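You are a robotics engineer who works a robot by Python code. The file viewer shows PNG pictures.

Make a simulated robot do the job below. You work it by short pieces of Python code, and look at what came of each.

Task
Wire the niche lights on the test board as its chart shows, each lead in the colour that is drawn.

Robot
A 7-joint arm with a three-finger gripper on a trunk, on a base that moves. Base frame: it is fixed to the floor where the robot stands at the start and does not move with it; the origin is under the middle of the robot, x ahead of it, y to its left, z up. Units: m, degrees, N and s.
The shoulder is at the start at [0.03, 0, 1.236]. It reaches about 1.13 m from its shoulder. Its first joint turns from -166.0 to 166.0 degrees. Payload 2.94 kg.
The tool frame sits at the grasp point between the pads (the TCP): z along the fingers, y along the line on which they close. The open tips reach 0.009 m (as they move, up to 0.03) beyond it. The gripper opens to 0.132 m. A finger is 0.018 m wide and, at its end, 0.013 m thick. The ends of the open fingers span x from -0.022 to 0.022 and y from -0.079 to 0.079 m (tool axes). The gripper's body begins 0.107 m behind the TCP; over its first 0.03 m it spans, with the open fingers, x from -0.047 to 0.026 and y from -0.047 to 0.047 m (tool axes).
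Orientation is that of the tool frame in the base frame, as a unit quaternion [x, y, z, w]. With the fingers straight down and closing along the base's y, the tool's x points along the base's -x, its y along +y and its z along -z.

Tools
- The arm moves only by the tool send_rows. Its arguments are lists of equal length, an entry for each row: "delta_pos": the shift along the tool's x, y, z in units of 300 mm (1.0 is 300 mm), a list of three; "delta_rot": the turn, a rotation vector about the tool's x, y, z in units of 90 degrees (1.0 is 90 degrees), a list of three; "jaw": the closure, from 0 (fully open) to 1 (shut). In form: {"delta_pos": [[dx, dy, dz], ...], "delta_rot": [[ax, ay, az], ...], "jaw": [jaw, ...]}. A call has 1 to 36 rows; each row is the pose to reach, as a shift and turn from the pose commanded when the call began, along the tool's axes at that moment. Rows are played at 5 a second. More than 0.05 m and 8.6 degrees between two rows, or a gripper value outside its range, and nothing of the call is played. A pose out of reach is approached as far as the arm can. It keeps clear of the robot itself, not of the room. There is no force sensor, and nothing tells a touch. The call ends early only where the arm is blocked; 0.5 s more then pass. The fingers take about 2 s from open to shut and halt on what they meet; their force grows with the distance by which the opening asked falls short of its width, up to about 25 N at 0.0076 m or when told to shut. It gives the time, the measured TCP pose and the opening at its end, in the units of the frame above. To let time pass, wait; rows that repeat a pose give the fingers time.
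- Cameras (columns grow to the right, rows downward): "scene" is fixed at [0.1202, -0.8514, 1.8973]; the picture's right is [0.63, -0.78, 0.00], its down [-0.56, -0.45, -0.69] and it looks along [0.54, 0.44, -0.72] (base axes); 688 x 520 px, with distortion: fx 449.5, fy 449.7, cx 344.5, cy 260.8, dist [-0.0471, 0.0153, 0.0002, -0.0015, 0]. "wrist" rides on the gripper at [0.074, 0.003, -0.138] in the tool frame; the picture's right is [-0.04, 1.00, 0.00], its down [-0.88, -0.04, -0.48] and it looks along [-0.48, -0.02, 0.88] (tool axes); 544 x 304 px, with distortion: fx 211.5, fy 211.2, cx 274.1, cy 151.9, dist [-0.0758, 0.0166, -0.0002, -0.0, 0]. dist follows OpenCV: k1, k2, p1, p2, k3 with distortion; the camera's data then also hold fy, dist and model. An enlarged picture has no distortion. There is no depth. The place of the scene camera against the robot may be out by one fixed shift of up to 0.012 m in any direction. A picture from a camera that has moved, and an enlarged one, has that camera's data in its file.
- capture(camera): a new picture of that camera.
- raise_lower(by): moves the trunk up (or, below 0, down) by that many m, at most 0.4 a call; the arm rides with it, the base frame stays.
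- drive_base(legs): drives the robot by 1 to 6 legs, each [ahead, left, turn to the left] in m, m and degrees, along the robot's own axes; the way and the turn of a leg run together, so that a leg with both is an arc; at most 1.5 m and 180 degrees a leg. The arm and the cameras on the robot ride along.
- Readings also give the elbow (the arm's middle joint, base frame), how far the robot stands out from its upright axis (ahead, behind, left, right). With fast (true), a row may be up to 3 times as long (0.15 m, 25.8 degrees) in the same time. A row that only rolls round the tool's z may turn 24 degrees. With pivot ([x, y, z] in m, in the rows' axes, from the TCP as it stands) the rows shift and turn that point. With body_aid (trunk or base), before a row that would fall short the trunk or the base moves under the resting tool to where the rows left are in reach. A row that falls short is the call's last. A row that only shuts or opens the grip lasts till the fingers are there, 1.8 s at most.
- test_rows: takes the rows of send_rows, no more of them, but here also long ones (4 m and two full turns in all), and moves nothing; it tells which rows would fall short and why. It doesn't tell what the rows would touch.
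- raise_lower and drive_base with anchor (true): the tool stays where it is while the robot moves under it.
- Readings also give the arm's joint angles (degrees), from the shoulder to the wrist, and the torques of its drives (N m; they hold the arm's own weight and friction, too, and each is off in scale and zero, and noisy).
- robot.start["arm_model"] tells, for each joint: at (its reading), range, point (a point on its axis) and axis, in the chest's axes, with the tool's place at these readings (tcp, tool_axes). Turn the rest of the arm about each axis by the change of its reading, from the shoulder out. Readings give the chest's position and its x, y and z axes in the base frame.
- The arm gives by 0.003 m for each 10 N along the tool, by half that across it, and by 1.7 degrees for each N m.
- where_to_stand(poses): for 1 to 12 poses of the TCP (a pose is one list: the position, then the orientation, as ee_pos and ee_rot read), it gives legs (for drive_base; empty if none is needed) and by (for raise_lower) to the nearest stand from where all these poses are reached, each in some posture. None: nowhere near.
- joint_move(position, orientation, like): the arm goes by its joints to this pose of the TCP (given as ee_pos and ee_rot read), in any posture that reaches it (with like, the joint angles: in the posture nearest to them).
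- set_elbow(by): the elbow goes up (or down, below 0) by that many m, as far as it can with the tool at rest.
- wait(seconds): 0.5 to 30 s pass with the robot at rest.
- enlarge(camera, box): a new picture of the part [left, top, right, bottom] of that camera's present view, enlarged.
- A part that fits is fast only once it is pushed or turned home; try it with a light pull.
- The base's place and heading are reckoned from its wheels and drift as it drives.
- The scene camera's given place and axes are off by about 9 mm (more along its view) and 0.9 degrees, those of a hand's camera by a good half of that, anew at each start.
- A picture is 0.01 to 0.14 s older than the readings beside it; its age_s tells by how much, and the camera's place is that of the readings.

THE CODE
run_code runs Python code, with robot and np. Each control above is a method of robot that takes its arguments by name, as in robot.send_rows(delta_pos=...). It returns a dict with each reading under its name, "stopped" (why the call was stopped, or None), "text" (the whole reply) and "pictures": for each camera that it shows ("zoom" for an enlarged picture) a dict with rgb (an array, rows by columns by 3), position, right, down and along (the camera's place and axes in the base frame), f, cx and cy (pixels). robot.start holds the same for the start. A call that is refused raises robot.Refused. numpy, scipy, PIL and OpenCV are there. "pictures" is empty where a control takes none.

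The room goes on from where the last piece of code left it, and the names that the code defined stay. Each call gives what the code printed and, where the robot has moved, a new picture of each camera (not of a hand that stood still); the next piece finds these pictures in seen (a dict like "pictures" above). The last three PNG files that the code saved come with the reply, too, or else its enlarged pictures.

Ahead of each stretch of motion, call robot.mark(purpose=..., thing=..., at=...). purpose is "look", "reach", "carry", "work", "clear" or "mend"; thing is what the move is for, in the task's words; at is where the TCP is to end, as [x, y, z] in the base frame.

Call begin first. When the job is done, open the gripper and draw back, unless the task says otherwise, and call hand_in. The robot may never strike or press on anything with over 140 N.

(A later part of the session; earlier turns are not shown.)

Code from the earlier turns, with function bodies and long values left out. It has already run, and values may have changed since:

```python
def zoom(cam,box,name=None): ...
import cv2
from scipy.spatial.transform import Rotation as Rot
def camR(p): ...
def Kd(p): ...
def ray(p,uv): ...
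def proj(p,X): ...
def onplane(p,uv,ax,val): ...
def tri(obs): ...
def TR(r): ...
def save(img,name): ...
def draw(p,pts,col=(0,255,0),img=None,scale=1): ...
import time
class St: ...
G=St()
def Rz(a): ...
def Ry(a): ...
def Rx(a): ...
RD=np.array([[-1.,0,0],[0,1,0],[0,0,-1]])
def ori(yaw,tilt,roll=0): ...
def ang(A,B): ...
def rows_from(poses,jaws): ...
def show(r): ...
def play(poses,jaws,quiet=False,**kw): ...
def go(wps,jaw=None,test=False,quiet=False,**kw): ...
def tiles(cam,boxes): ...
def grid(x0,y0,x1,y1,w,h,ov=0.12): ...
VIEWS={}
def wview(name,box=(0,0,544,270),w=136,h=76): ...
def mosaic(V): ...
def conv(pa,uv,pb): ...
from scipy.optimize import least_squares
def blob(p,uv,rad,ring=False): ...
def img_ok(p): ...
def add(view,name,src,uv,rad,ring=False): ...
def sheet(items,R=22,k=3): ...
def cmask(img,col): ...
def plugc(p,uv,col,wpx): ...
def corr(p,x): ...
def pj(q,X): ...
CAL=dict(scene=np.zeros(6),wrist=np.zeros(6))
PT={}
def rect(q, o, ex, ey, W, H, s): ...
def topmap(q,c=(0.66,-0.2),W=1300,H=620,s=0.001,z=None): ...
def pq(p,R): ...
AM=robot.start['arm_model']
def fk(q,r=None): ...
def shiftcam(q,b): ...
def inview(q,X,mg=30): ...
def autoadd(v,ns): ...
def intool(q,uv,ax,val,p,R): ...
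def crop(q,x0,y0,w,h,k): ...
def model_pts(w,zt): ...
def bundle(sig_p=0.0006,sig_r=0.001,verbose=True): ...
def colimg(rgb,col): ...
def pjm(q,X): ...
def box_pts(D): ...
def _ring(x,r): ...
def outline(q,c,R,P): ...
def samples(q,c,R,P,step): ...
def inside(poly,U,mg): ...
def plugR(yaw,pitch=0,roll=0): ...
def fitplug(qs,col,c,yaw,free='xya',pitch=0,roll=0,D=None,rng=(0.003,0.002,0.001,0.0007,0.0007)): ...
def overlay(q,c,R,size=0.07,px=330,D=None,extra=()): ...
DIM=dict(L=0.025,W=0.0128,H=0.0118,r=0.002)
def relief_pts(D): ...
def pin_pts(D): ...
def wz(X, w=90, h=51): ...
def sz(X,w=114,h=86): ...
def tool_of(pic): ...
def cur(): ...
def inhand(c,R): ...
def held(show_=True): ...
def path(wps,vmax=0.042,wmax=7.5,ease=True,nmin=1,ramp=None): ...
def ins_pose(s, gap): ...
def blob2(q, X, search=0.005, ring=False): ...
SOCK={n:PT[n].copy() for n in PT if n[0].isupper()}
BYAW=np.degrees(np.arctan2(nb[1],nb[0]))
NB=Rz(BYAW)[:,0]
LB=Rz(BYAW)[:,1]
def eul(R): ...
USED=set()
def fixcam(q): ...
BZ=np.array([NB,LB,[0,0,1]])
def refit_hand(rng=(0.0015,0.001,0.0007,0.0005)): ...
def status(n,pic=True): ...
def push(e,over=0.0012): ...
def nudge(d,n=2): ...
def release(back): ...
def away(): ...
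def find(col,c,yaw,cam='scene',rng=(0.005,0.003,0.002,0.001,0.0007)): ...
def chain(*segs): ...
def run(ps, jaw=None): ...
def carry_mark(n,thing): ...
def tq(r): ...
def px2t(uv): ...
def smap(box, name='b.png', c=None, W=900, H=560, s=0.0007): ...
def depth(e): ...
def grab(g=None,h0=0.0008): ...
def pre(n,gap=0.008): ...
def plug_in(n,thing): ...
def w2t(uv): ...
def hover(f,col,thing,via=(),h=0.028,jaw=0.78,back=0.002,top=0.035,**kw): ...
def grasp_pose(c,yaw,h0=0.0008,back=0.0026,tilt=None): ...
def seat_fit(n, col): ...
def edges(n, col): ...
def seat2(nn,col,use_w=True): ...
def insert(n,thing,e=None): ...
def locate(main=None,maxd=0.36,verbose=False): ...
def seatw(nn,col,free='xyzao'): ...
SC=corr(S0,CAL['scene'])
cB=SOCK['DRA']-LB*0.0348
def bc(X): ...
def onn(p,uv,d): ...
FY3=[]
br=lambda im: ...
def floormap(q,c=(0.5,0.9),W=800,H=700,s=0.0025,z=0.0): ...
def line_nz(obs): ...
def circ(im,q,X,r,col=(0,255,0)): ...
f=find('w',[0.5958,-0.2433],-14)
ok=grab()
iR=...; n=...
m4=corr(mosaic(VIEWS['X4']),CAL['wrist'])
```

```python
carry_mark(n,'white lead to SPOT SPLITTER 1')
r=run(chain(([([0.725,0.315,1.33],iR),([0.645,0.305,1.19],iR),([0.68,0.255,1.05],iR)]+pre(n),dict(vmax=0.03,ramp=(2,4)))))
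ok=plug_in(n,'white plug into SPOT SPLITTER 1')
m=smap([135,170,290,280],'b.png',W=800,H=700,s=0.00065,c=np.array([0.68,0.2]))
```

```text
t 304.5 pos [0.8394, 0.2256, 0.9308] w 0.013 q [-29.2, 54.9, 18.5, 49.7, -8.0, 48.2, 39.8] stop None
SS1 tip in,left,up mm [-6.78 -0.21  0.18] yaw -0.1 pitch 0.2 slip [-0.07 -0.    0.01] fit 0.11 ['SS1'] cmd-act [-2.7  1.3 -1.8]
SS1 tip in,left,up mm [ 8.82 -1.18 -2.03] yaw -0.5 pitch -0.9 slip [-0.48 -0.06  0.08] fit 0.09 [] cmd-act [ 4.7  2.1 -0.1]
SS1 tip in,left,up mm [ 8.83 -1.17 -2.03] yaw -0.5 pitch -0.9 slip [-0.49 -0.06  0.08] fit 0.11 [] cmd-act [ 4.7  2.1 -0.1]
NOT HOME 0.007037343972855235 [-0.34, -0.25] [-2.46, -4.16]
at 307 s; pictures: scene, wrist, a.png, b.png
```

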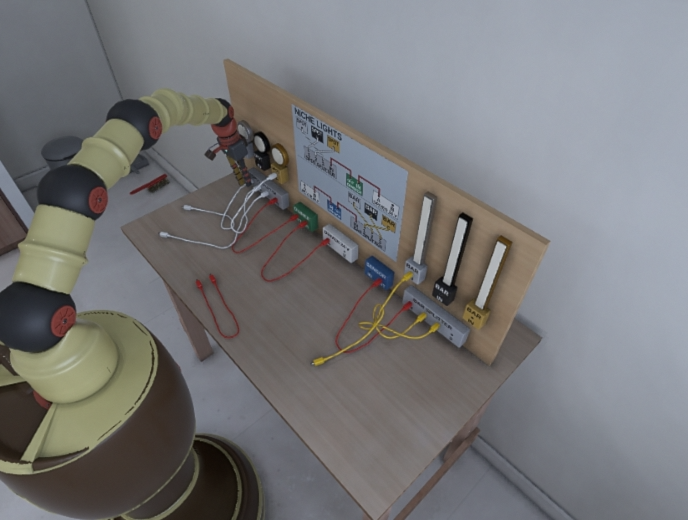

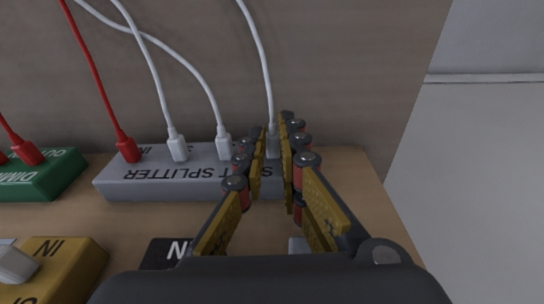

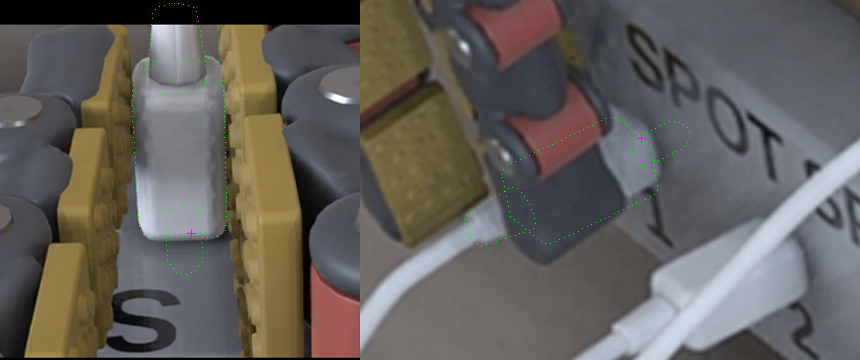

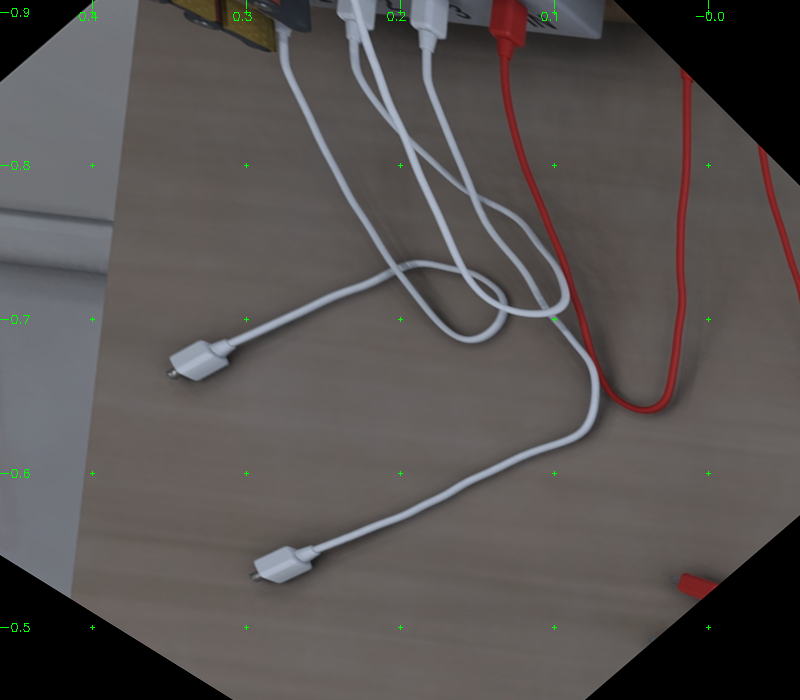

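```python
SEATED=dict(SS2='w',SS3='w',SG='w',SSIN='r',DIOUT='r',DIIN='r',DRA='r',SEOUT='r',BSIN='r',BS1='y',BS2='y',BSi='y')
def locate(main=None,maxd=0.36,verbose=False):
    p,R=cur(); cam=corr(G.wp,CAL['wrist']); ob=[]
    def vis(X,m=0):
        if (X-cam['position'])@cam['along']<0.05 or np.linalg.norm(X-cam['position'])>maxd: return None
        u=proj(cam,X)[0]
        return u if (8+m<u[0]<536-m and 6+m<u[1]<(262 if 95<u[0]<440 else 296)-m) else None
    for n,X in SOCK.items():
        if n in USED or vis(X) is None: continue
        q=wz(X)
        try: Y,info=blob2(q,X,0.004)
        except Exception as e: continue
        ok=info['err']<0.07 and abs(info['r']-3.13)<0.25 and info['sc']>(12 if n in('BK','SK') else 25)
        if verbose: print(n,ok,np.round((Y-X)*1000,1),info)
        if ok: ob.append((n,X,(Y-q['position'])/np.linalg.norm(Y-q['position']),0.00005 if n==main else 0.00012))
    if len(ob)<2:
        for n,col in SEATED.items():
            X=SOCK[n]-NB*0.0129; u=vis(X,18)
            if n==main or u is None or (228-(u[1]-125)*0.45-10<u[0]<318+(u[1]-125)*0.4+10 and u[1]>105): continue
            q=wz(X)
            try: f=fitplug([q],col,X,BYAW,'xya',rng=(0.003,0.002,0.001,0.0007,0.0005))
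            except Exception as e: continue
            ok=f['err']<0.17 and abs(f['yaw']-BYAW)<3 and np.linalg.norm(f['c']-X)<0.005
            if verbose: print(n,ok,np.round(BZ@(f['c']-X)*1000,1),round(f['err'],2),round(f['yaw']-BYAW,1))
            if ok: ob.append((n.lower(),X,(f['c']-q['position'])/np.linalg.norm(f['c']-q['position']),0.0003))
    o=cam['position']
    def res(x):
        Rr=Rot.from_rotvec(x[3:]).as_matrix()
        return np.r_[np.ravel([np.cross(X-(o+x[:3]),Rr@v)/s for n,X,v,s in ob]),x[:3]/0.0011,x[3:]/0.0012]
    s=least_squares(res,np.zeros(6),x_scale=0.001,loss='soft_l1',f_scale=2); Rr=Rot.from_rotvec(s.x[3:]).as_matrix()
    G.fix=(o,s.x[:3],Rr); G.nloc=[a[0] for a in ob]
    return o+s.x[:3]+Rr@(p-o),Rr@R
locate('SS1',verbose=True); e=status('SS1')[0]; print(depth(e))
```

```text
SS3 True [-2.6 -0.1  0. ] 0.06 -0.8
SSIN True [-2.2  0.3  0. ] 0.11 -0.0
DIOUT True [-2.9  2.1  0. ] 0.14 -2.0
SS1 tip in,left,up mm [10.13 -0.3  -0.63] yaw -0.5 pitch -0.9 slip [-0.44 -0.06  0.07] fit 0.08 ['ss3', 'ssin', 'diout'] cmd-act [ 3.4  1.2 -1.5]
0.00957265596428913
at 307 s; pictures: a.png
```

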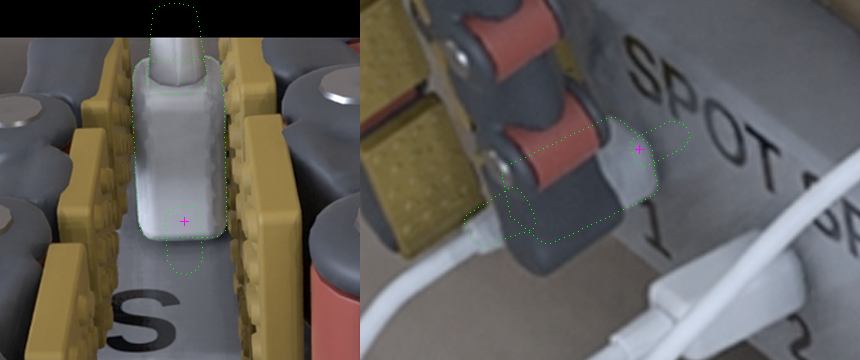

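```python
SEATED['SS1']='w'
robot.mark(purpose='work',thing='light pull on white plug in SPOT SPLITTER 1',at=G.p.tolist())
nudge(-0.0091,3); e=status('SS1',False)[0]; print(depth(e))
f=find('w',[0.674,0.331],114)
if depth(e)>0.0092:
    release(0.0028)
    for nn in ('SS1','SS3'): print(nn,edges(nn,'w'))
    g=hover(f,'w','free plug of the white lead from SPOT SPLITTER 1',via=[(G.p-G.R[:,2]*0.028-NB*0.003,G.R),(G.p+np.array([0,0.01,0.06])-NB*0.035,G.R),([0.72,0.29,1.0],ori(55,10))])
```

```text
nudge -0.0091 torques [2.59, -41.23, -26.86, -13.66, -0.16, 0.55, 0.08] w 0.013
SS1 tip in,left,up mm [ 9.6  -0.03 -0.09] yaw -0.2 pitch 0.1 slip [-0.33 -0.05  0.06] fit 0.09 ['ss3', 'ssin', 'diout'] cmd-act [-4.8  1.3 -1.4]
0.009517538750397809
scene w [0.6736 0.3309 0.8555] yaw 118.3 err 0.12
SS1 [np.float64(-0.8), np.float64(-25.44)]
SS3 [np.float64(-0.86), np.float64(-25.36)]
t 313.1 pos [0.6825, 0.3153, 0.9117] w 0.0293 q [-35.6, 47.5, 23.5, 60.3, 13.2, 47.7, -91.5] stop None
wrist w [0.6706 0.3331 0.8555] yaw 118.6 err 0.16
 size z 0.8581 roll -0.4 err 0.08; table z by sockets 0.8555 0 use 0.8556
at 313 s; pictures: scene, wrist, a.png
```

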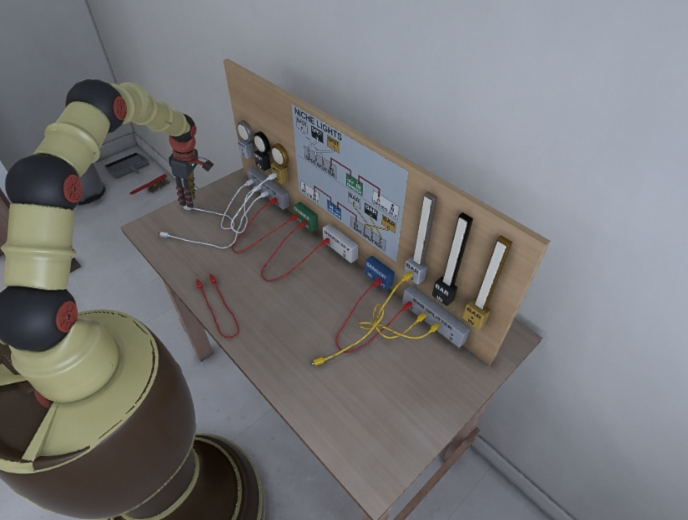

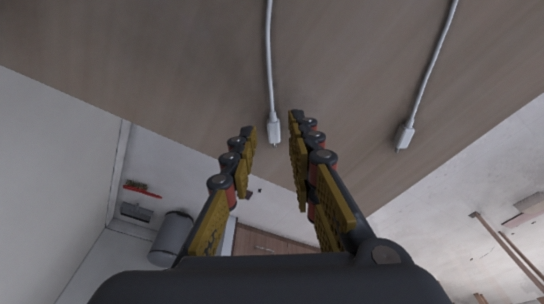

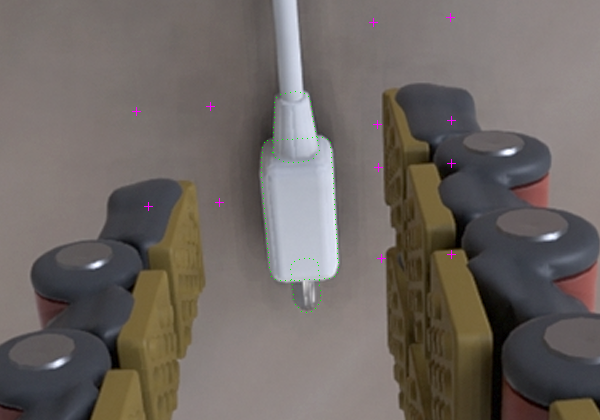

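```python
ok=grab()
if ok:
    n='SK'; carry_mark(n,'white lead to the black SPOT')
    r=run(path([(G.p+[0.004,-0.004,0.04],G.R),([0.72,0.27,1.04],ori(50,10))]+pre(n),vmax=0.035,wmax=7,ramp=(2,4)))
    ok=plug_in(n,'white plug into the black SPOT')
    if ok: SEATED[n]='w'
m=smap([135,160,290,280],'b.png',W=800,H=700,s=0.00065,c=np.array([0.68,0.2]))
```

```text
t 315.3 pos [0.6786, 0.317, 0.8816] w 0.0134 q [-35.7, 49.9, 24.2, 59.3, 13.6, 45.6, -92.5] stop None
plug below TCP mm (table,size,plan) [-26.  -26.  -28.3] 0
in hand [-12.9  -0.1  29.9] dyaw -0.6 err 0.09 w 0.0134
t 320.4 pos [0.8292, 0.1658, 1.0419] w 0.0134 q [-25.6, 42.1, 18.2, 59.7, -7.0, 51.4, 35.7] stop None
SK tip in,left,up mm [-7.62 -0.08  0.56] yaw -0.2 pitch 0.3 slip [-0.14 -0.02  0.02] fit 0.14 ['SK', 'SSi'] cmd-act [-1.7  1.1 -2.1]
SK tip in,left,up mm [10.22 -0.21  0.03] yaw -0.7 pitch -0.4 slip [ 0.1  -0.08 -0.02] fit 0.13 ['SSi', 'ss2', 'ss3', 'sg', 'ssin', 'diout', 'ss1'] cmd-act [ 3.8  1.  -2.2]
SK tip in,left,up mm [10.16 -0.25 -0.06] yaw -0.6 pitch 0.4 slip [ 0.03 -0.07 -0.01] fit 0.13 ['SSi', 'ss2', 'ss3', 'sg', 'ssin', 'diout', 'ss1'] cmd-act [-4.8  1.3 -1.8]
depth 10.25 -> 10.11 torques free/push/pull [-0.52, -0.4] [-1.87, -3.53] [-0.49, 0.81] HOLDS
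at 323 s; pictures: scene, wrist, a.png, b.png
```

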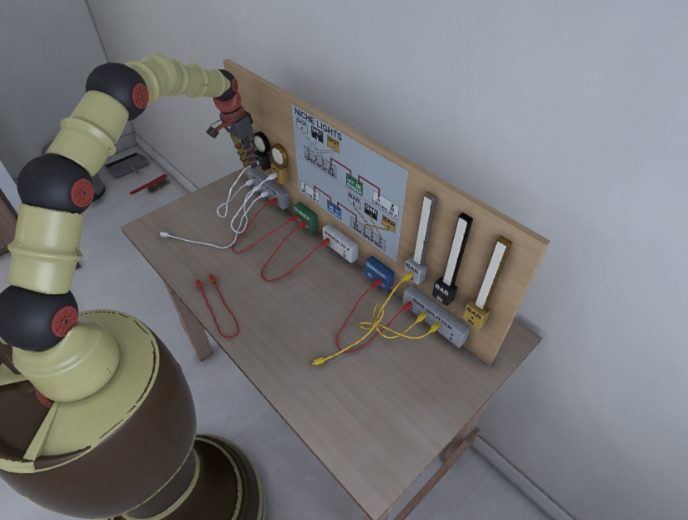

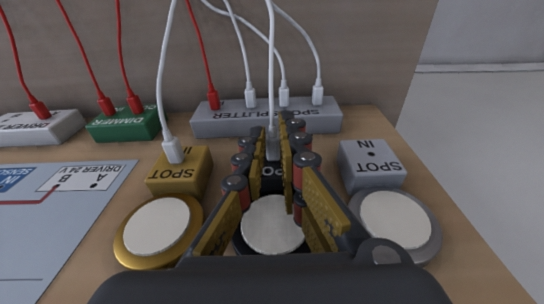

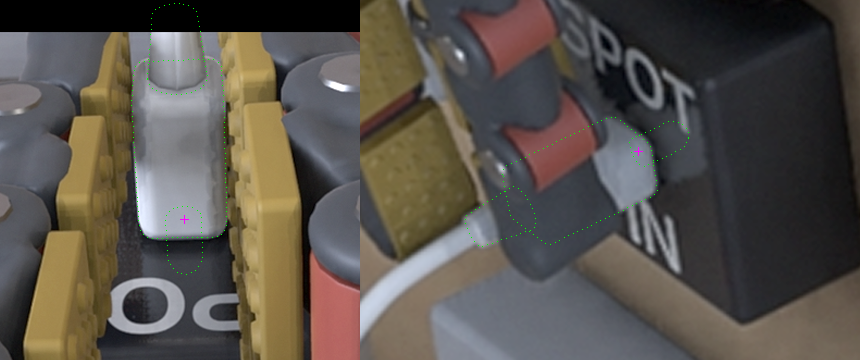

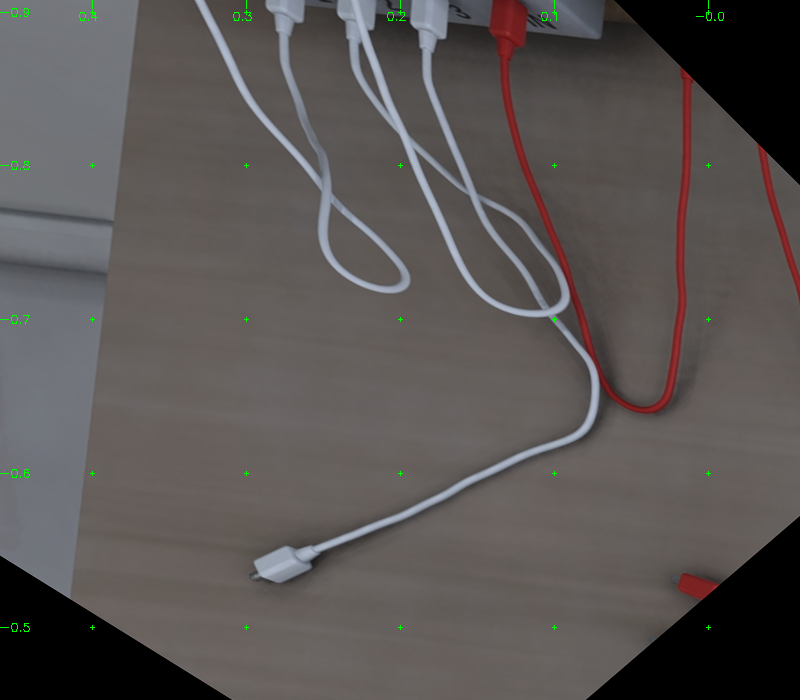

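```python
f=find('w',[0.541,0.277],112)
release(0.0028)
g=hover(f,'w','free plug of the white lead from SPOT SPLITTER 3',via=away()+[([0.64,0.24,1.05],ori(60,10))])
```

```text
scene w [0.5408 0.2766 0.8555] yaw 114.7 err 0.15
t 328.9 pos [0.5464, 0.2602, 0.9096] w 0.0289 q [-38.8, 27.3, 36.7, 82.2, 18.1, 32.4, -91.1] stop None
wrist w [0.5386 0.277  0.8555] yaw 114.8 err 0.15
 size z 0.8572 roll -0.3 err 0.09; table z by sockets 0.8555 0 use 0.8550
at 329 s; pictures: scene, wrist, a.png
```

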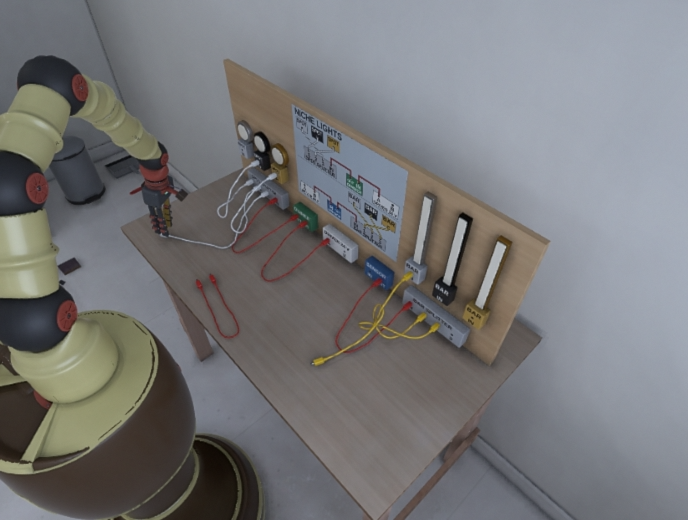

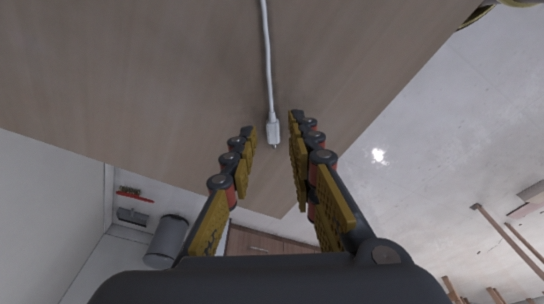

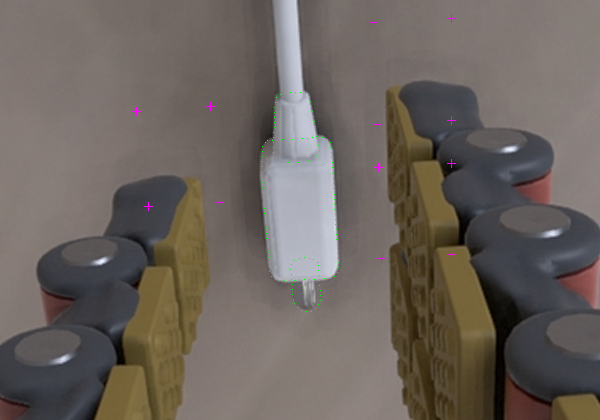

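```python
ok=grab(h0=0.0012)
if ok:
    n='SSi'; carry_mark(n,'white lead to the silver SPOT')
    r=run(path([(G.p+[0.006,-0.004,0.04],G.R),([0.68,0.26,1.04],ori(48,10))]+pre(n),vmax=0.033,wmax=7,ramp=(2,4)))
    ok=plug_in(n,'white plug into the silver SPOT')
    if ok: SEATED[n]='w'
f=find('r',PT['r3a'],70)
save(overlay(f['q'],f['c'],f['R'],px=300,size=0.15),'b.png')
```

```text
t 330.9 pos [0.5479, 0.2626, 0.8832] w 0.0132 q [-39.0, 29.7, 37.8, 80.7, 19.4, 30.1, -92.4] stop None
plug below TCP mm (table,size,plan) [-27.  -28.3 -28.7] 0
in hand [-10.9  -0.1  30.5] dyaw -1.0 err 0.07 w 0.0132
t 335.8 pos [0.8426, 0.2608, 1.0413] w 0.0132 q [-31.3, 53.2, 12.5, 46.3, -7.4, 59.9, 40.3] stop None
SSi tip in,left,up mm [-8.03  0.13  0.82] yaw -0.1 pitch 0.3 slip [ 0.18 -0.01 -0.03] fit 0.09 ['SSi', 'ss2', 'ss3', 'sg', 'ssin', 'sk'] cmd-act [-1.6  0.9 -2.3]
SSi tip in,left,up mm [9.48 0.2  0.29] yaw -0.4 pitch -0.7 slip [ 1.07 -0.03 -0.17] fit 0.10 ['ss2', 'ss3', 'sg', 'ssin', 'ss1', 'sk'] cmd-act [ 3.8  0.6 -2.8]
SSi tip in,left,up mm [9.33 0.17 0.52] yaw -0.2 pitch 0.4 slip [ 0.99 -0.04 -0.18] fit 0.13 ['ss2', 'ss3', 'sg', 'ssin', 'ss1', 'sk'] cmd-act [-4.5  0.8 -2.6]
depth 9.74 -> 9.78 torques free/push/pull [-0.47, -0.29] [-2.82, -4.28] [-0.6, 0.51] HOLDS
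scene r [0.5245 0.0027 0.8555] yaw 70.4 err 0.09
at 339 s; pictures: scene, wrist, a.png, b.png
```

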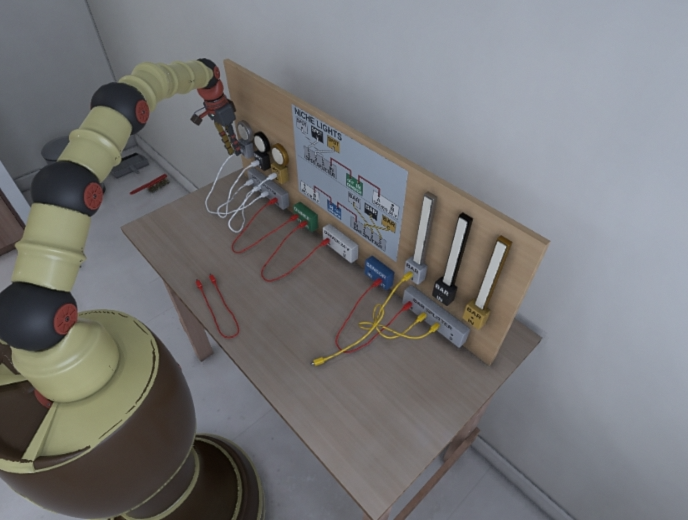

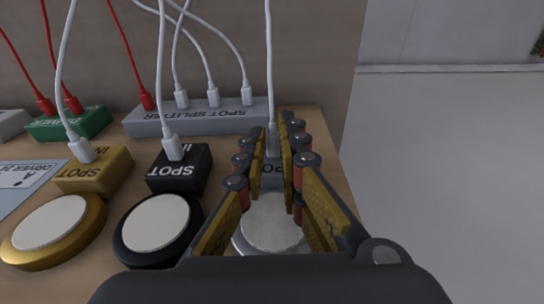

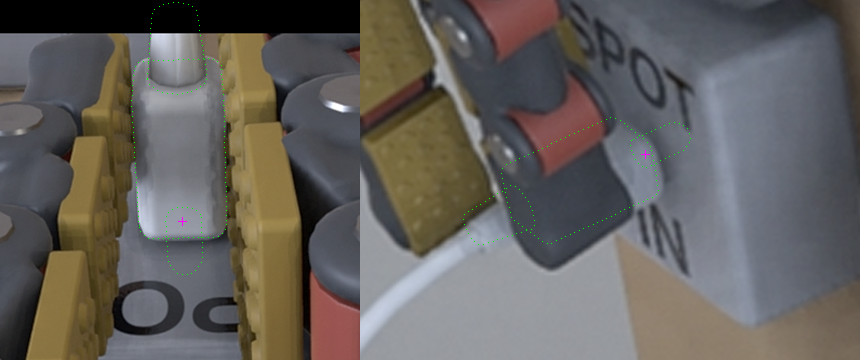

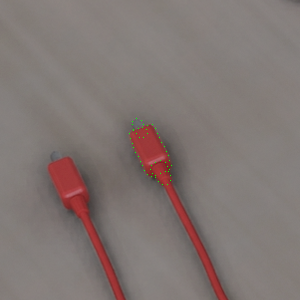

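```python
release(0.0028)
g=hover(f,'r','red lead',via=away()+[([0.64,0.16,1.09],ori(30,10))])
```

```text
t 344.3 pos [0.5187, -0.0123, 0.912] w 0.0292 q [-13.7, 3.8, 53.3, 103.0, 30.9, 16.2, -86.1] stop None
wrist r [0.5237 0.0035 0.8555] yaw 70.8 err 0.09
 size z 0.8551 roll -0.4 err 0.08; table z by sockets 0.8555 0 use 0.8549
at 344 s; pictures: scene, wrist, a.png
```

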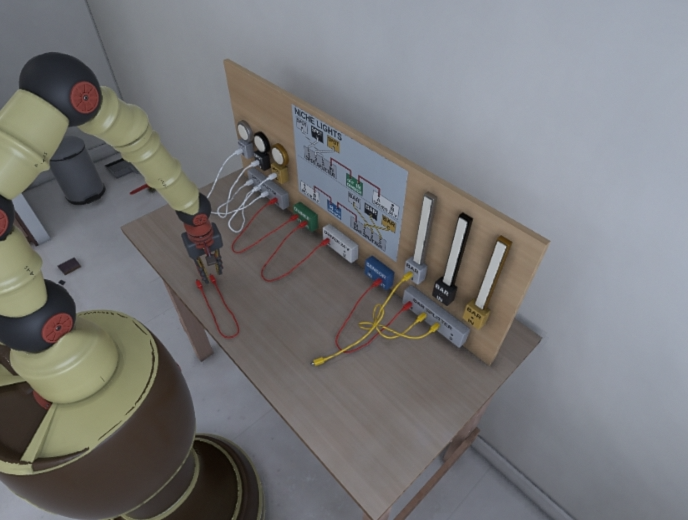

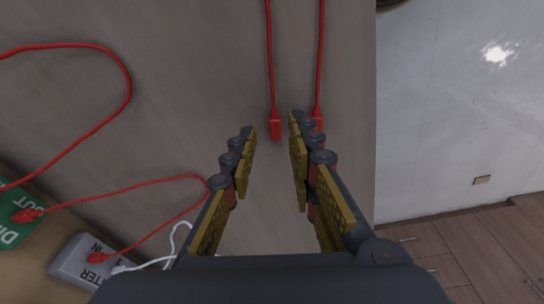

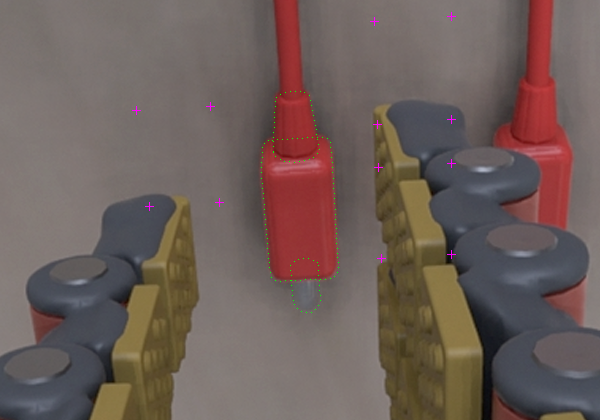

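```python
wview('X5',box=(370,0,544,250),w=174,h=98); m5=corr(mosaic(VIEWS['X5']),CAL['wrist'])
ok=grab(h0=0.001)
if ok:
    n='SEIN'; carry_mark(n,'red lead to SENSOR IN'); iR=ins_pose(SOCK[n],0)[1]
    ps=chain(([(G.p+[0.008,0,0.05],G.R),([0.575,-0.03,1.2],ori(25,10)),([0.615,-0.07,1.405],iR)],dict(vmax=0.036,ramp=(2,5))),
         ([([0.68,-0.24,1.40],iR),([0.775,-0.275,1.38],iR)],dict(vmax=0.028,ramp=(6.5,6.5))),
         ([([0.772,-0.275,1.335],iR),([0.66,-0.28,1.19],iR),([0.665,-0.335,1.05],iR)]+pre(n),dict(vmax=0.03,ramp=(2,4))))
    r=run(ps)
    ok=plug_in(n,'red plug into SENSOR IN')
    if ok: SEATED[n]='r'
save(floormap(m5,c=(0.2,0.7),W=720,H=560),'b.png')
```

```text
t 346.6 pos [0.5171, -0.0133, 0.8837] w 0.0131 q [-13.6, 5.3, 57.7, 99.2, 34.3, 14.7, -90.3] stop None
plug below TCP mm (table,size,plan) [-29.1 -28.  -28.5] 0
in hand [-13.6  -0.2  31.4] dyaw -0.9 err 0.07 w 0.0131
t 359.4 pos [0.7686, -0.3529, 0.9312] w 0.0131 q [17.6, 33.8, 30.1, 76.1, 3.9, 29.9, -14.9] stop None
SEIN tip in,left,up mm [-6.63  0.23  0.12] yaw -0.2 pitch 0.1 slip [-0.03 -0.04  0.01] fit 0.09 ['DRB', 'SEIN'] cmd-act [-2.9  0.9 -1.7]
SEIN tip in,left,up mm [10.46 -0.5  -0.08] yaw -0.5 pitch -0.7 slip [ 0.29 -0.05 -0.05] fit 0.07 ['DRB', 'dra', 'bsin', 'bs1', 'bs2'] cmd-act [ 2.2  1.3 -1.9]
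SEIN tip in,left,up mm [10.52 -0.38 -0.01] yaw -0.5 pitch 0.3 slip [ 0.3  -0.05 -0.05] fit 0.07 ['DRB', 'dra', 'bsin', 'bs1', 'bs2'] cmd-act [-6.5  1.2 -1.6]
depth 10.40 -> 10.51 torques free/push/pull [-0.1, -0.48] [0.17, -3.5] [-0.48, 0.96] HOLDS
at 363 s; pictures: scene, wrist, a.png, b.png
```

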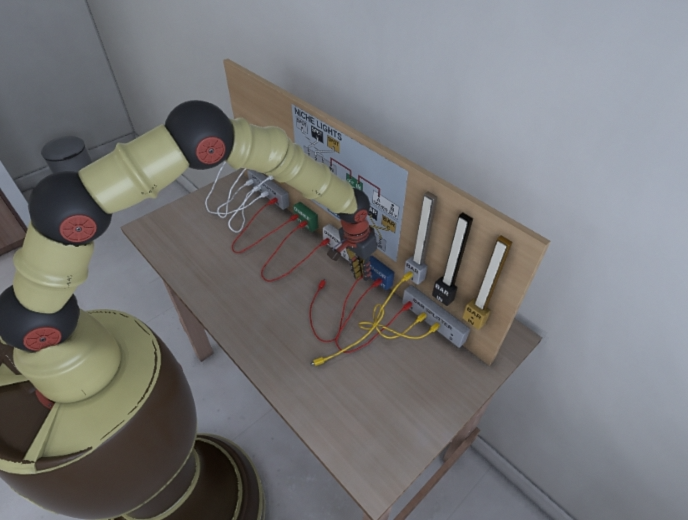

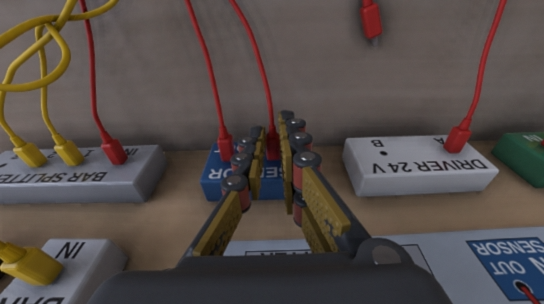

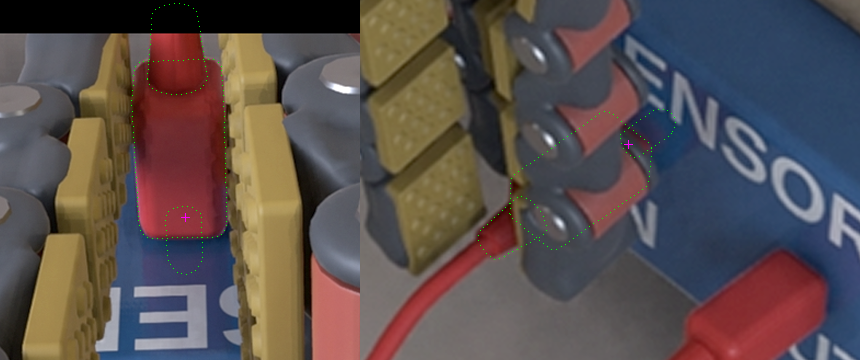

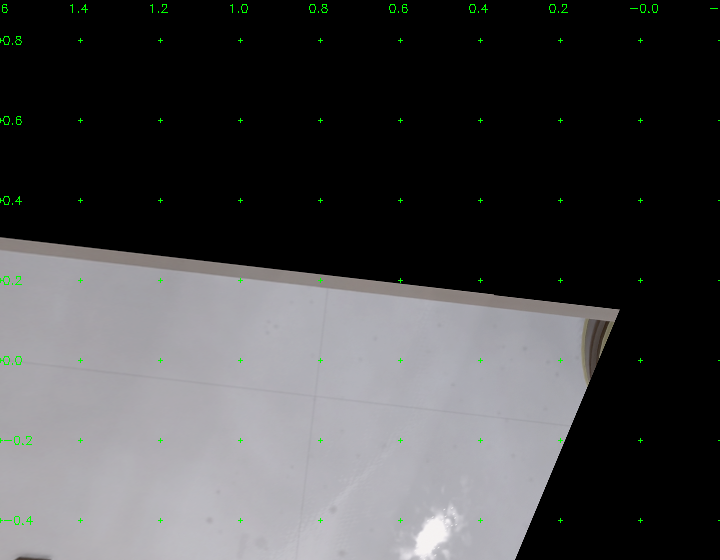

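```python
f=find('r',w2t((371,21)),10)
release(0.003)
g=hover(f,'r','free plug of the red lead',via=[(G.p-G.R[:,2]*0.028-NB*0.003,G.R),(G.p+np.array([0,0.03,0.045])-NB*0.03,G.R)],vmax=0.03)
```

```text
scene r [ 0.7211 -0.2589  0.8555] yaw 16.7 err 0.09
t 367.2 pos [0.7033, -0.2647, 0.9123] w 0.0291 q [12.8, 25.2, 37.1, 86.4, 12.9, 22.7, -41.1] stop None
wrist r [ 0.7209 -0.2581  0.8555] yaw 16.4 err 0.09
 size z 0.8557 roll -0.3 err 0.09; table z by sockets 0.8543 3 use 0.8548
at 367 s; pictures: scene, wrist, a.png
```

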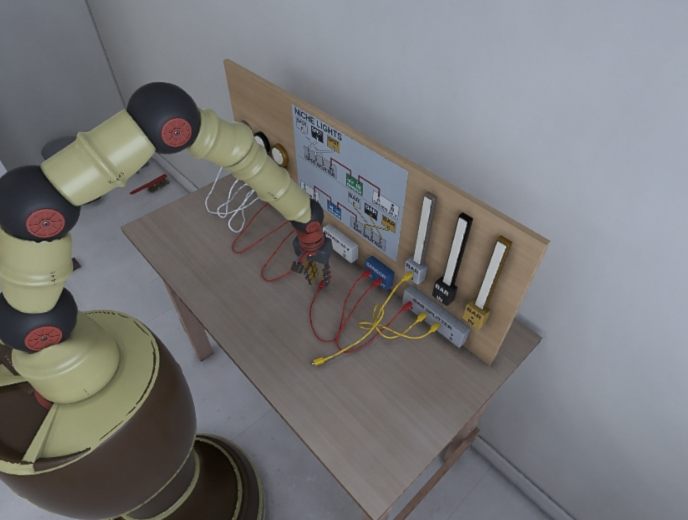

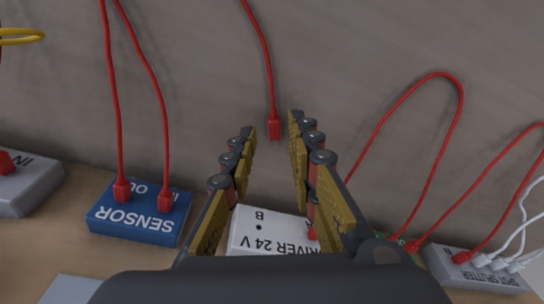

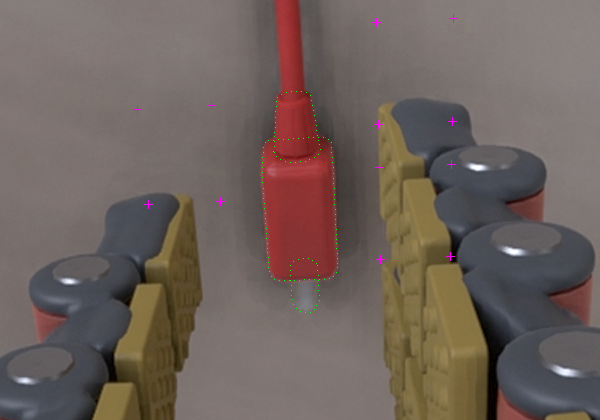

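```python
ok=grab(h0=0.001)
if ok:
    n='DRB'; carry_mark(n,'red lead to DRIVER B')
    r=go([(G.p+[0.004,0,0.033],G.R)]+pre(n),vmax=0.03,wmax=6,ramp=(2,3))
    ok=plug_in(n,'red plug into DRIVER B')
    if ok: SEATED[n]='r'
```

```text
t 369.3 pos [0.7036, -0.2645, 0.8821] w 0.0131 q [12.6, 28.1, 38.2, 84.8, 13.8, 20.5, -41.5] stop None
plug below TCP mm (table,size,plan) [-28.5 -28.  -28.5] 3
in hand [-12.1  -0.1  31. ] dyaw -1.0 err 0.07 w 0.0131
t 371.4 pos [0.7838, -0.2458, 0.9319] w 0.0131 q [8.0, 32.6, 30.6, 77.8, 1.1, 28.7, -3.3] stop None
DRB tip in,left,up mm [-6.6   0.73  0.82] yaw 0.2 pitch 0.1 slip [-0.08 -0.02  0.01] fit 0.07 ['DRB', 'diout', 'diin', 'dra', 'seout', 'bsin', 'sein'] cmd-act [-2.8  0.5 -2.4]
DRB tip in,left,up mm [-2.94 -0.11  0.27] yaw 0.3 pitch 0.2 slip [-0.07 -0.01  0.01] fit 0.08 ['DRB', 'diout', 'diin', 'dra', 'seout', 'bsin', 'sein'] cmd-act [-3.4  0.9 -2.4]
DRB tip in,left,up mm [10.59 -0.05 -0.45] yaw -0.5 pitch -0.6 slip [ 0.06 -0.07 -0.01] fit 0.08 ['diout', 'diin', 'dra', 'seout', 'sein'] cmd-act [ 1.8  0.5 -2.2]
DRB tip in,left,up mm [10.58 -0.17 -0.38] yaw -0.5 pitch 0.4 slip [ 0.08 -0.07 -0.01] fit 0.08 ['diout', 'diin', 'dra', 'seout', 'sein'] cmd-act [-6.8  0.7 -1.8]
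depth 10.19 -> 10.24 torques free/push/pull [-0.25, -0.49] [-0.03, -3.42] [-0.06, 0.98] HOLDS
at 375 s; pictures: scene, wrist, a.png
```

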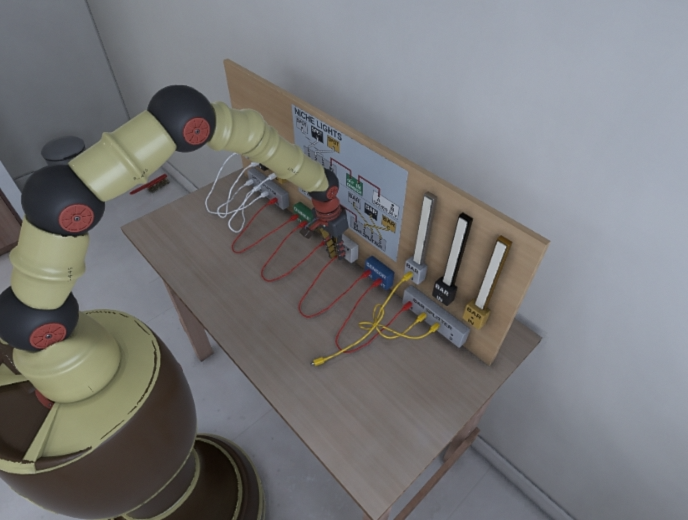

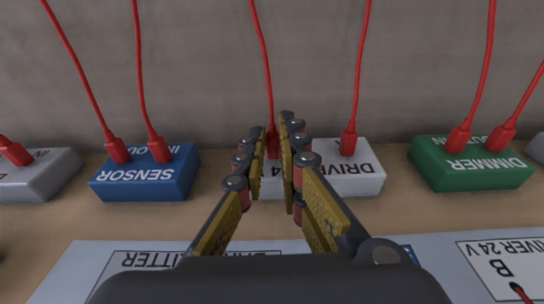

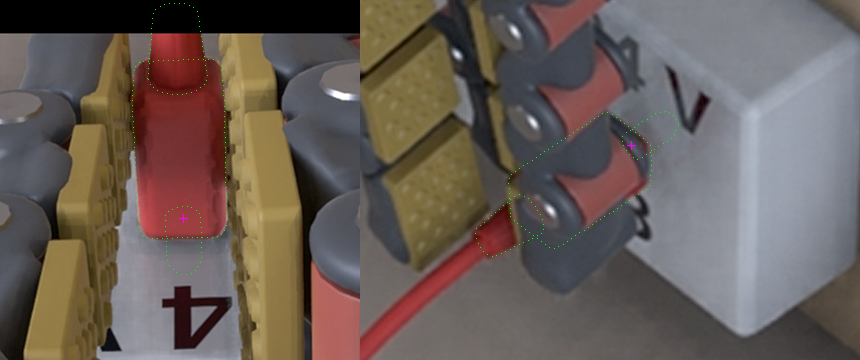

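```python
RNG=np.array(AM['range'])
def chest(nb_,lb_,head,lift):
    c=cB+NB*nb_+LB*lb_+[0,0,1.235+lift]; return {'chest position':c,'chest axes':Rz(BYAW+head).T}
def ik(p,R,ch,q0,q3=None):
    def res(q):
        P,Rr,_=fk(q,ch); return np.r_[(P-p)*1000,np.degrees(Rot.from_matrix(Rr.T@R).as_rotvec())*3,0.3*(q[2]-(q3 if q3 is not None else 5))]
    s=least_squares(res,np.clip(q0,RNG[:,0]+1e-3,RNG[:,1]-1e-3),bounds=(RNG[:,0],RNG[:,1])); return s.x,np.linalg.norm(s.fun[:6])
def boxd(X,lo,hi): return np.linalg.norm(np.maximum(np.maximum(lo-X,X-hi),0),axis=-1)
def clear(P,R,pts,T=None):
    # clearances (mm) of forearm, wrist and hand to the board, the wall and the left brace
    f=(lambda X:X) if T is None else T
    t=np.linspace(0,1,40)[:,None]
    parts={'fore':(pts[4]*(1-t)+pts[5]*t,np.where(t[:,0]<0.15,0.051,0.041)),'elbow':(pts[3]*(1-t)+pts[4]*t,0.062),'upper':(np.r_[pts[1]*(1-t)+pts[2]*t,pts[2]*(1-t)+pts[3]*t],0.07),
           'wrist':(pts[5]+R[:,2]*t*0.11,0.046),
           'hand':(P+np.array([[x,y,z] for x in(-0.026,0.026) for y in(-0.047,0.047) for z in(-0.165,-0.107)]+[[x,y,z] for x in(-0.047,0.108) for y in(-0.02,0.02) for z in(-0.175,-0.11)]+[[x,y,-0.03] for x in(-0.025,0.025) for y in(-0.04,0.04)])@R.T,0.0)}
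    out={}
    for k,(X,r) in parts.items():
        X=(f(X)-cB)@BZ.T
        b=(boxd(X,np.array([0.03,-0.549,0.85]),np.array([0.051,0.549,1.288]))-r).min(); w=(0.229-X[:,0]-r).min(); g_=(boxd(X,np.array([0.05,0.435,0.85]),np.array([0.186,0.465,1.175]))-r).min()
        out[k]=(int(b*1000),int(w*1000),int(g_*1000))
    return out
def slot_pose(c,yaw,al,be,h0=0.001):
    # plug points back at the camera side; the rear finger and the thumb hold it
    R=Rz(yaw+180)@Rx(be)@Ry(-al)@RD
    low=min((R@np.array([x,y,0.03]))[2] for x,y in ((0.022,0.0065),(0.022,0.0145),(0.009,-0.0065),(0.009,-0.0145)))
    p=np.array(c)-R@[0.0065,0,0.03]; p[2]=c[2]-DIM['H']/2+h0-low; return p,R
c3=FY3[0]['c']
for nb_,lb_ in ((-0.085,0.90),(-0.10,0.92)):
  for head in (-75,):
    ch=chest(nb_,lb_,head,0.24)
    for al in (15,20,25):
      for be in (0,3,5):
        p,R=slot_pose(c3,76.7,al,be); q,err=ik(p,R,ch,[0,70,10,40,0,30,20],15); P,Rr,pts=fk(q,ch); c_=clear(P,Rr,pts)
        print(nb_,lb_,al,be,np.round(q),round(err,2),'wrist',bc(pts[5]),'fore',c_['fore'],'wr',c_['wrist'][:2],'hand',c_['hand'][:2])
```

```text
-0.085 0.9 15 0 [ -1. 102.  11.   6.  -8.  48.  27.] 0.75 wrist [0.143 0.113 1.144] fore (-27, 44, 82) wr (42, 39) hand (37, 39)
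-0.085 0.9 15 3 [-0. 98. 15.  8. -4. 44. 25.] 0.0 wrist [0.128 0.114 1.143] fore (-35, 59, 93) wr (31, 52) hand (29, 47)
-0.085 0.9 15 5 [ 1. 95. 15. 14. -1. 40. 22.] 0.0 wrist [0.118 0.115 1.142] fore (-37, 69, 106) wr (21, 58) hand (22, 51)
-0.085 0.9 20 0 [ -2.  91.  15.  25. -15.  32.  35.] 0.0 wrist [0.146 0.137 1.138] fore (-8, 41, 119) wr (45, 36) hand (39, 37)
-0.085 0.9 20 3 [ -1.  89.  15.  28. -10.  28.  31.] 0.0 wrist [0.132 0.138 1.137] fore (-16, 56, 125) wr (34, 50) hand (31, 45)
-0.085 0.9 20 5 [-0. 89. 15. 30. -6. 26. 28.] 0.0 wrist [0.122 0.14  1.136] fore (-21, 66, 128) wr (24, 56) hand (25, 50)
-0.085 0.9 25 0 [ -3.  87.  15.  35. -27.  22.  47.] 0.0 wrist [0.149 0.161 1.13 ] fore (0, 38, 124) wr (46, 33) hand (40, 35)
-0.085 0.9 25 3 [ -2.  86.  15.  37. -22.  19.  43.] 0.0 wrist [0.135 0.162 1.129] fore (-6, 52, 127) wr (37, 47) hand (33, 44)
-0.085 0.9 25 5 [ -1.  86.  15.  38. -18.  17.  39.] 0.0 wrist [0.126 0.164 1.128] fore (-11, 62, 129) wr (28, 54) hand (27, 48)
-0.1 0.92 15 0 [ -2. 109.  -3.  13.  -8.  46.  28.] 9.88 wrist [0.138 0.128 1.144] fore (-34, 50, 72) wr (39, 45) hand (34, 43)
-0.1 0.92 15 3 [ -1. 108.  -1.  12.  -4.  45.  25.] 7.05 wrist [0.125 0.125 1.143] fore (-43, 63, 73) wr (27, 54) hand (26, 49)
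-0.1 0.92 15 5 [ -0. 107.   0.  11.  -1.  44.  23.] 5.44 wrist [0.116 0.124 1.142] fore (-49, 72, 73) wr (18, 60) hand (21, 53)
-0.1 0.92 20 0 [ -2. 104.   8.   7. -12.  43.  31.] 1.4 wrist [0.145 0.139 1.138] fore (-29, 42, 65) wr (44, 37) hand (38, 37)
-0.1 0.92 20 3 [ -1. 101.  13.   5.  -8.  42.  28.] 0.31 wrist [0.132 0.139 1.137] fore (-39, 56, 64) wr (34, 50) hand (31, 45)
-0.1 0.92 20 5 [-1. 98. 15. 10. -5. 38. 27.] 0.0 wrist [0.122 0.14  1.136] fore (-44, 66, 78) wr (24, 56) hand (25, 50)
-0.1 0.92 25 0 [ -3.  93.  15.  21. -21.  30.  41.] 0.0 wrist [0.149 0.161 1.13 ] fore (-16, 38, 92) wr (46, 33) hand (40, 35)
-0.1 0.92 25 3 [ -2.  91.  15.  25. -17.  26.  38.] 0.0 wrist [0.135 0.162 1.129] fore (-21, 52, 99) wr (37, 47) hand (33, 44)
-0.1 0.92 25 5 [ -2.  90.  15.  27. -14.  23.  36.] 0.0 wrist [0.126 0.164 1.128] fore (-26, 62, 102) wr (28, 54) hand (27, 48)
at 375 s; pictures: none, as the robot has not moved
```

```python
zb=corr(zoom('scene',[0,270,300,520]),CAL['scene']); im=br(zb['rgb'])
bx=np.array(G.last['robot x, y, heading'][:2])
def ringdraw(im,q,c,r,z,col):
    for t in np.linspace(0,6.283,160):
        X=np.r_[c+r*np.array([np.cos(t),np.sin(t)]),z]
        if (X-q['position'])@q['along']>0.1:
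            w=pj(q,X); cv2.circle(im,(int(w[0]),int(w[1])),0,col,-1)
im=cv2.resize(im,None,fx=1.5,fy=1.5); q15=dict(zb,f=zb['f']*1.5,cx=zb['cx']*1.5+.25,cy=zb['cy']*1.5+.25)
for r_,z,col in ((0.27,0.0,(0,255,0)),(0.27,0.1,(0,255,255)),(0.2,1.0,(255,0,255)),(0.22,0.8,(255,0,0)),(0.2,0.6,(255,255,0))): ringdraw(im,q15,bx,r_,z,col)
save(im,'a.png')
zl=corr(zoom('scene',[380,400,500,520]),CAL['scene']); save(br(zl['rgb']),'b.png')
mX=VIEWS['X3']['c']
print('front-left foot',[bc(onplane(SC,uv,2,0)) for uv in ((200,361),(213,352))])
```

```text
front-left foot [array([-0.389,  0.539,  0.   ]), array([-0.317,  0.54 ,  0.   ])]
at 375 s; pictures: a.png, b.png
```

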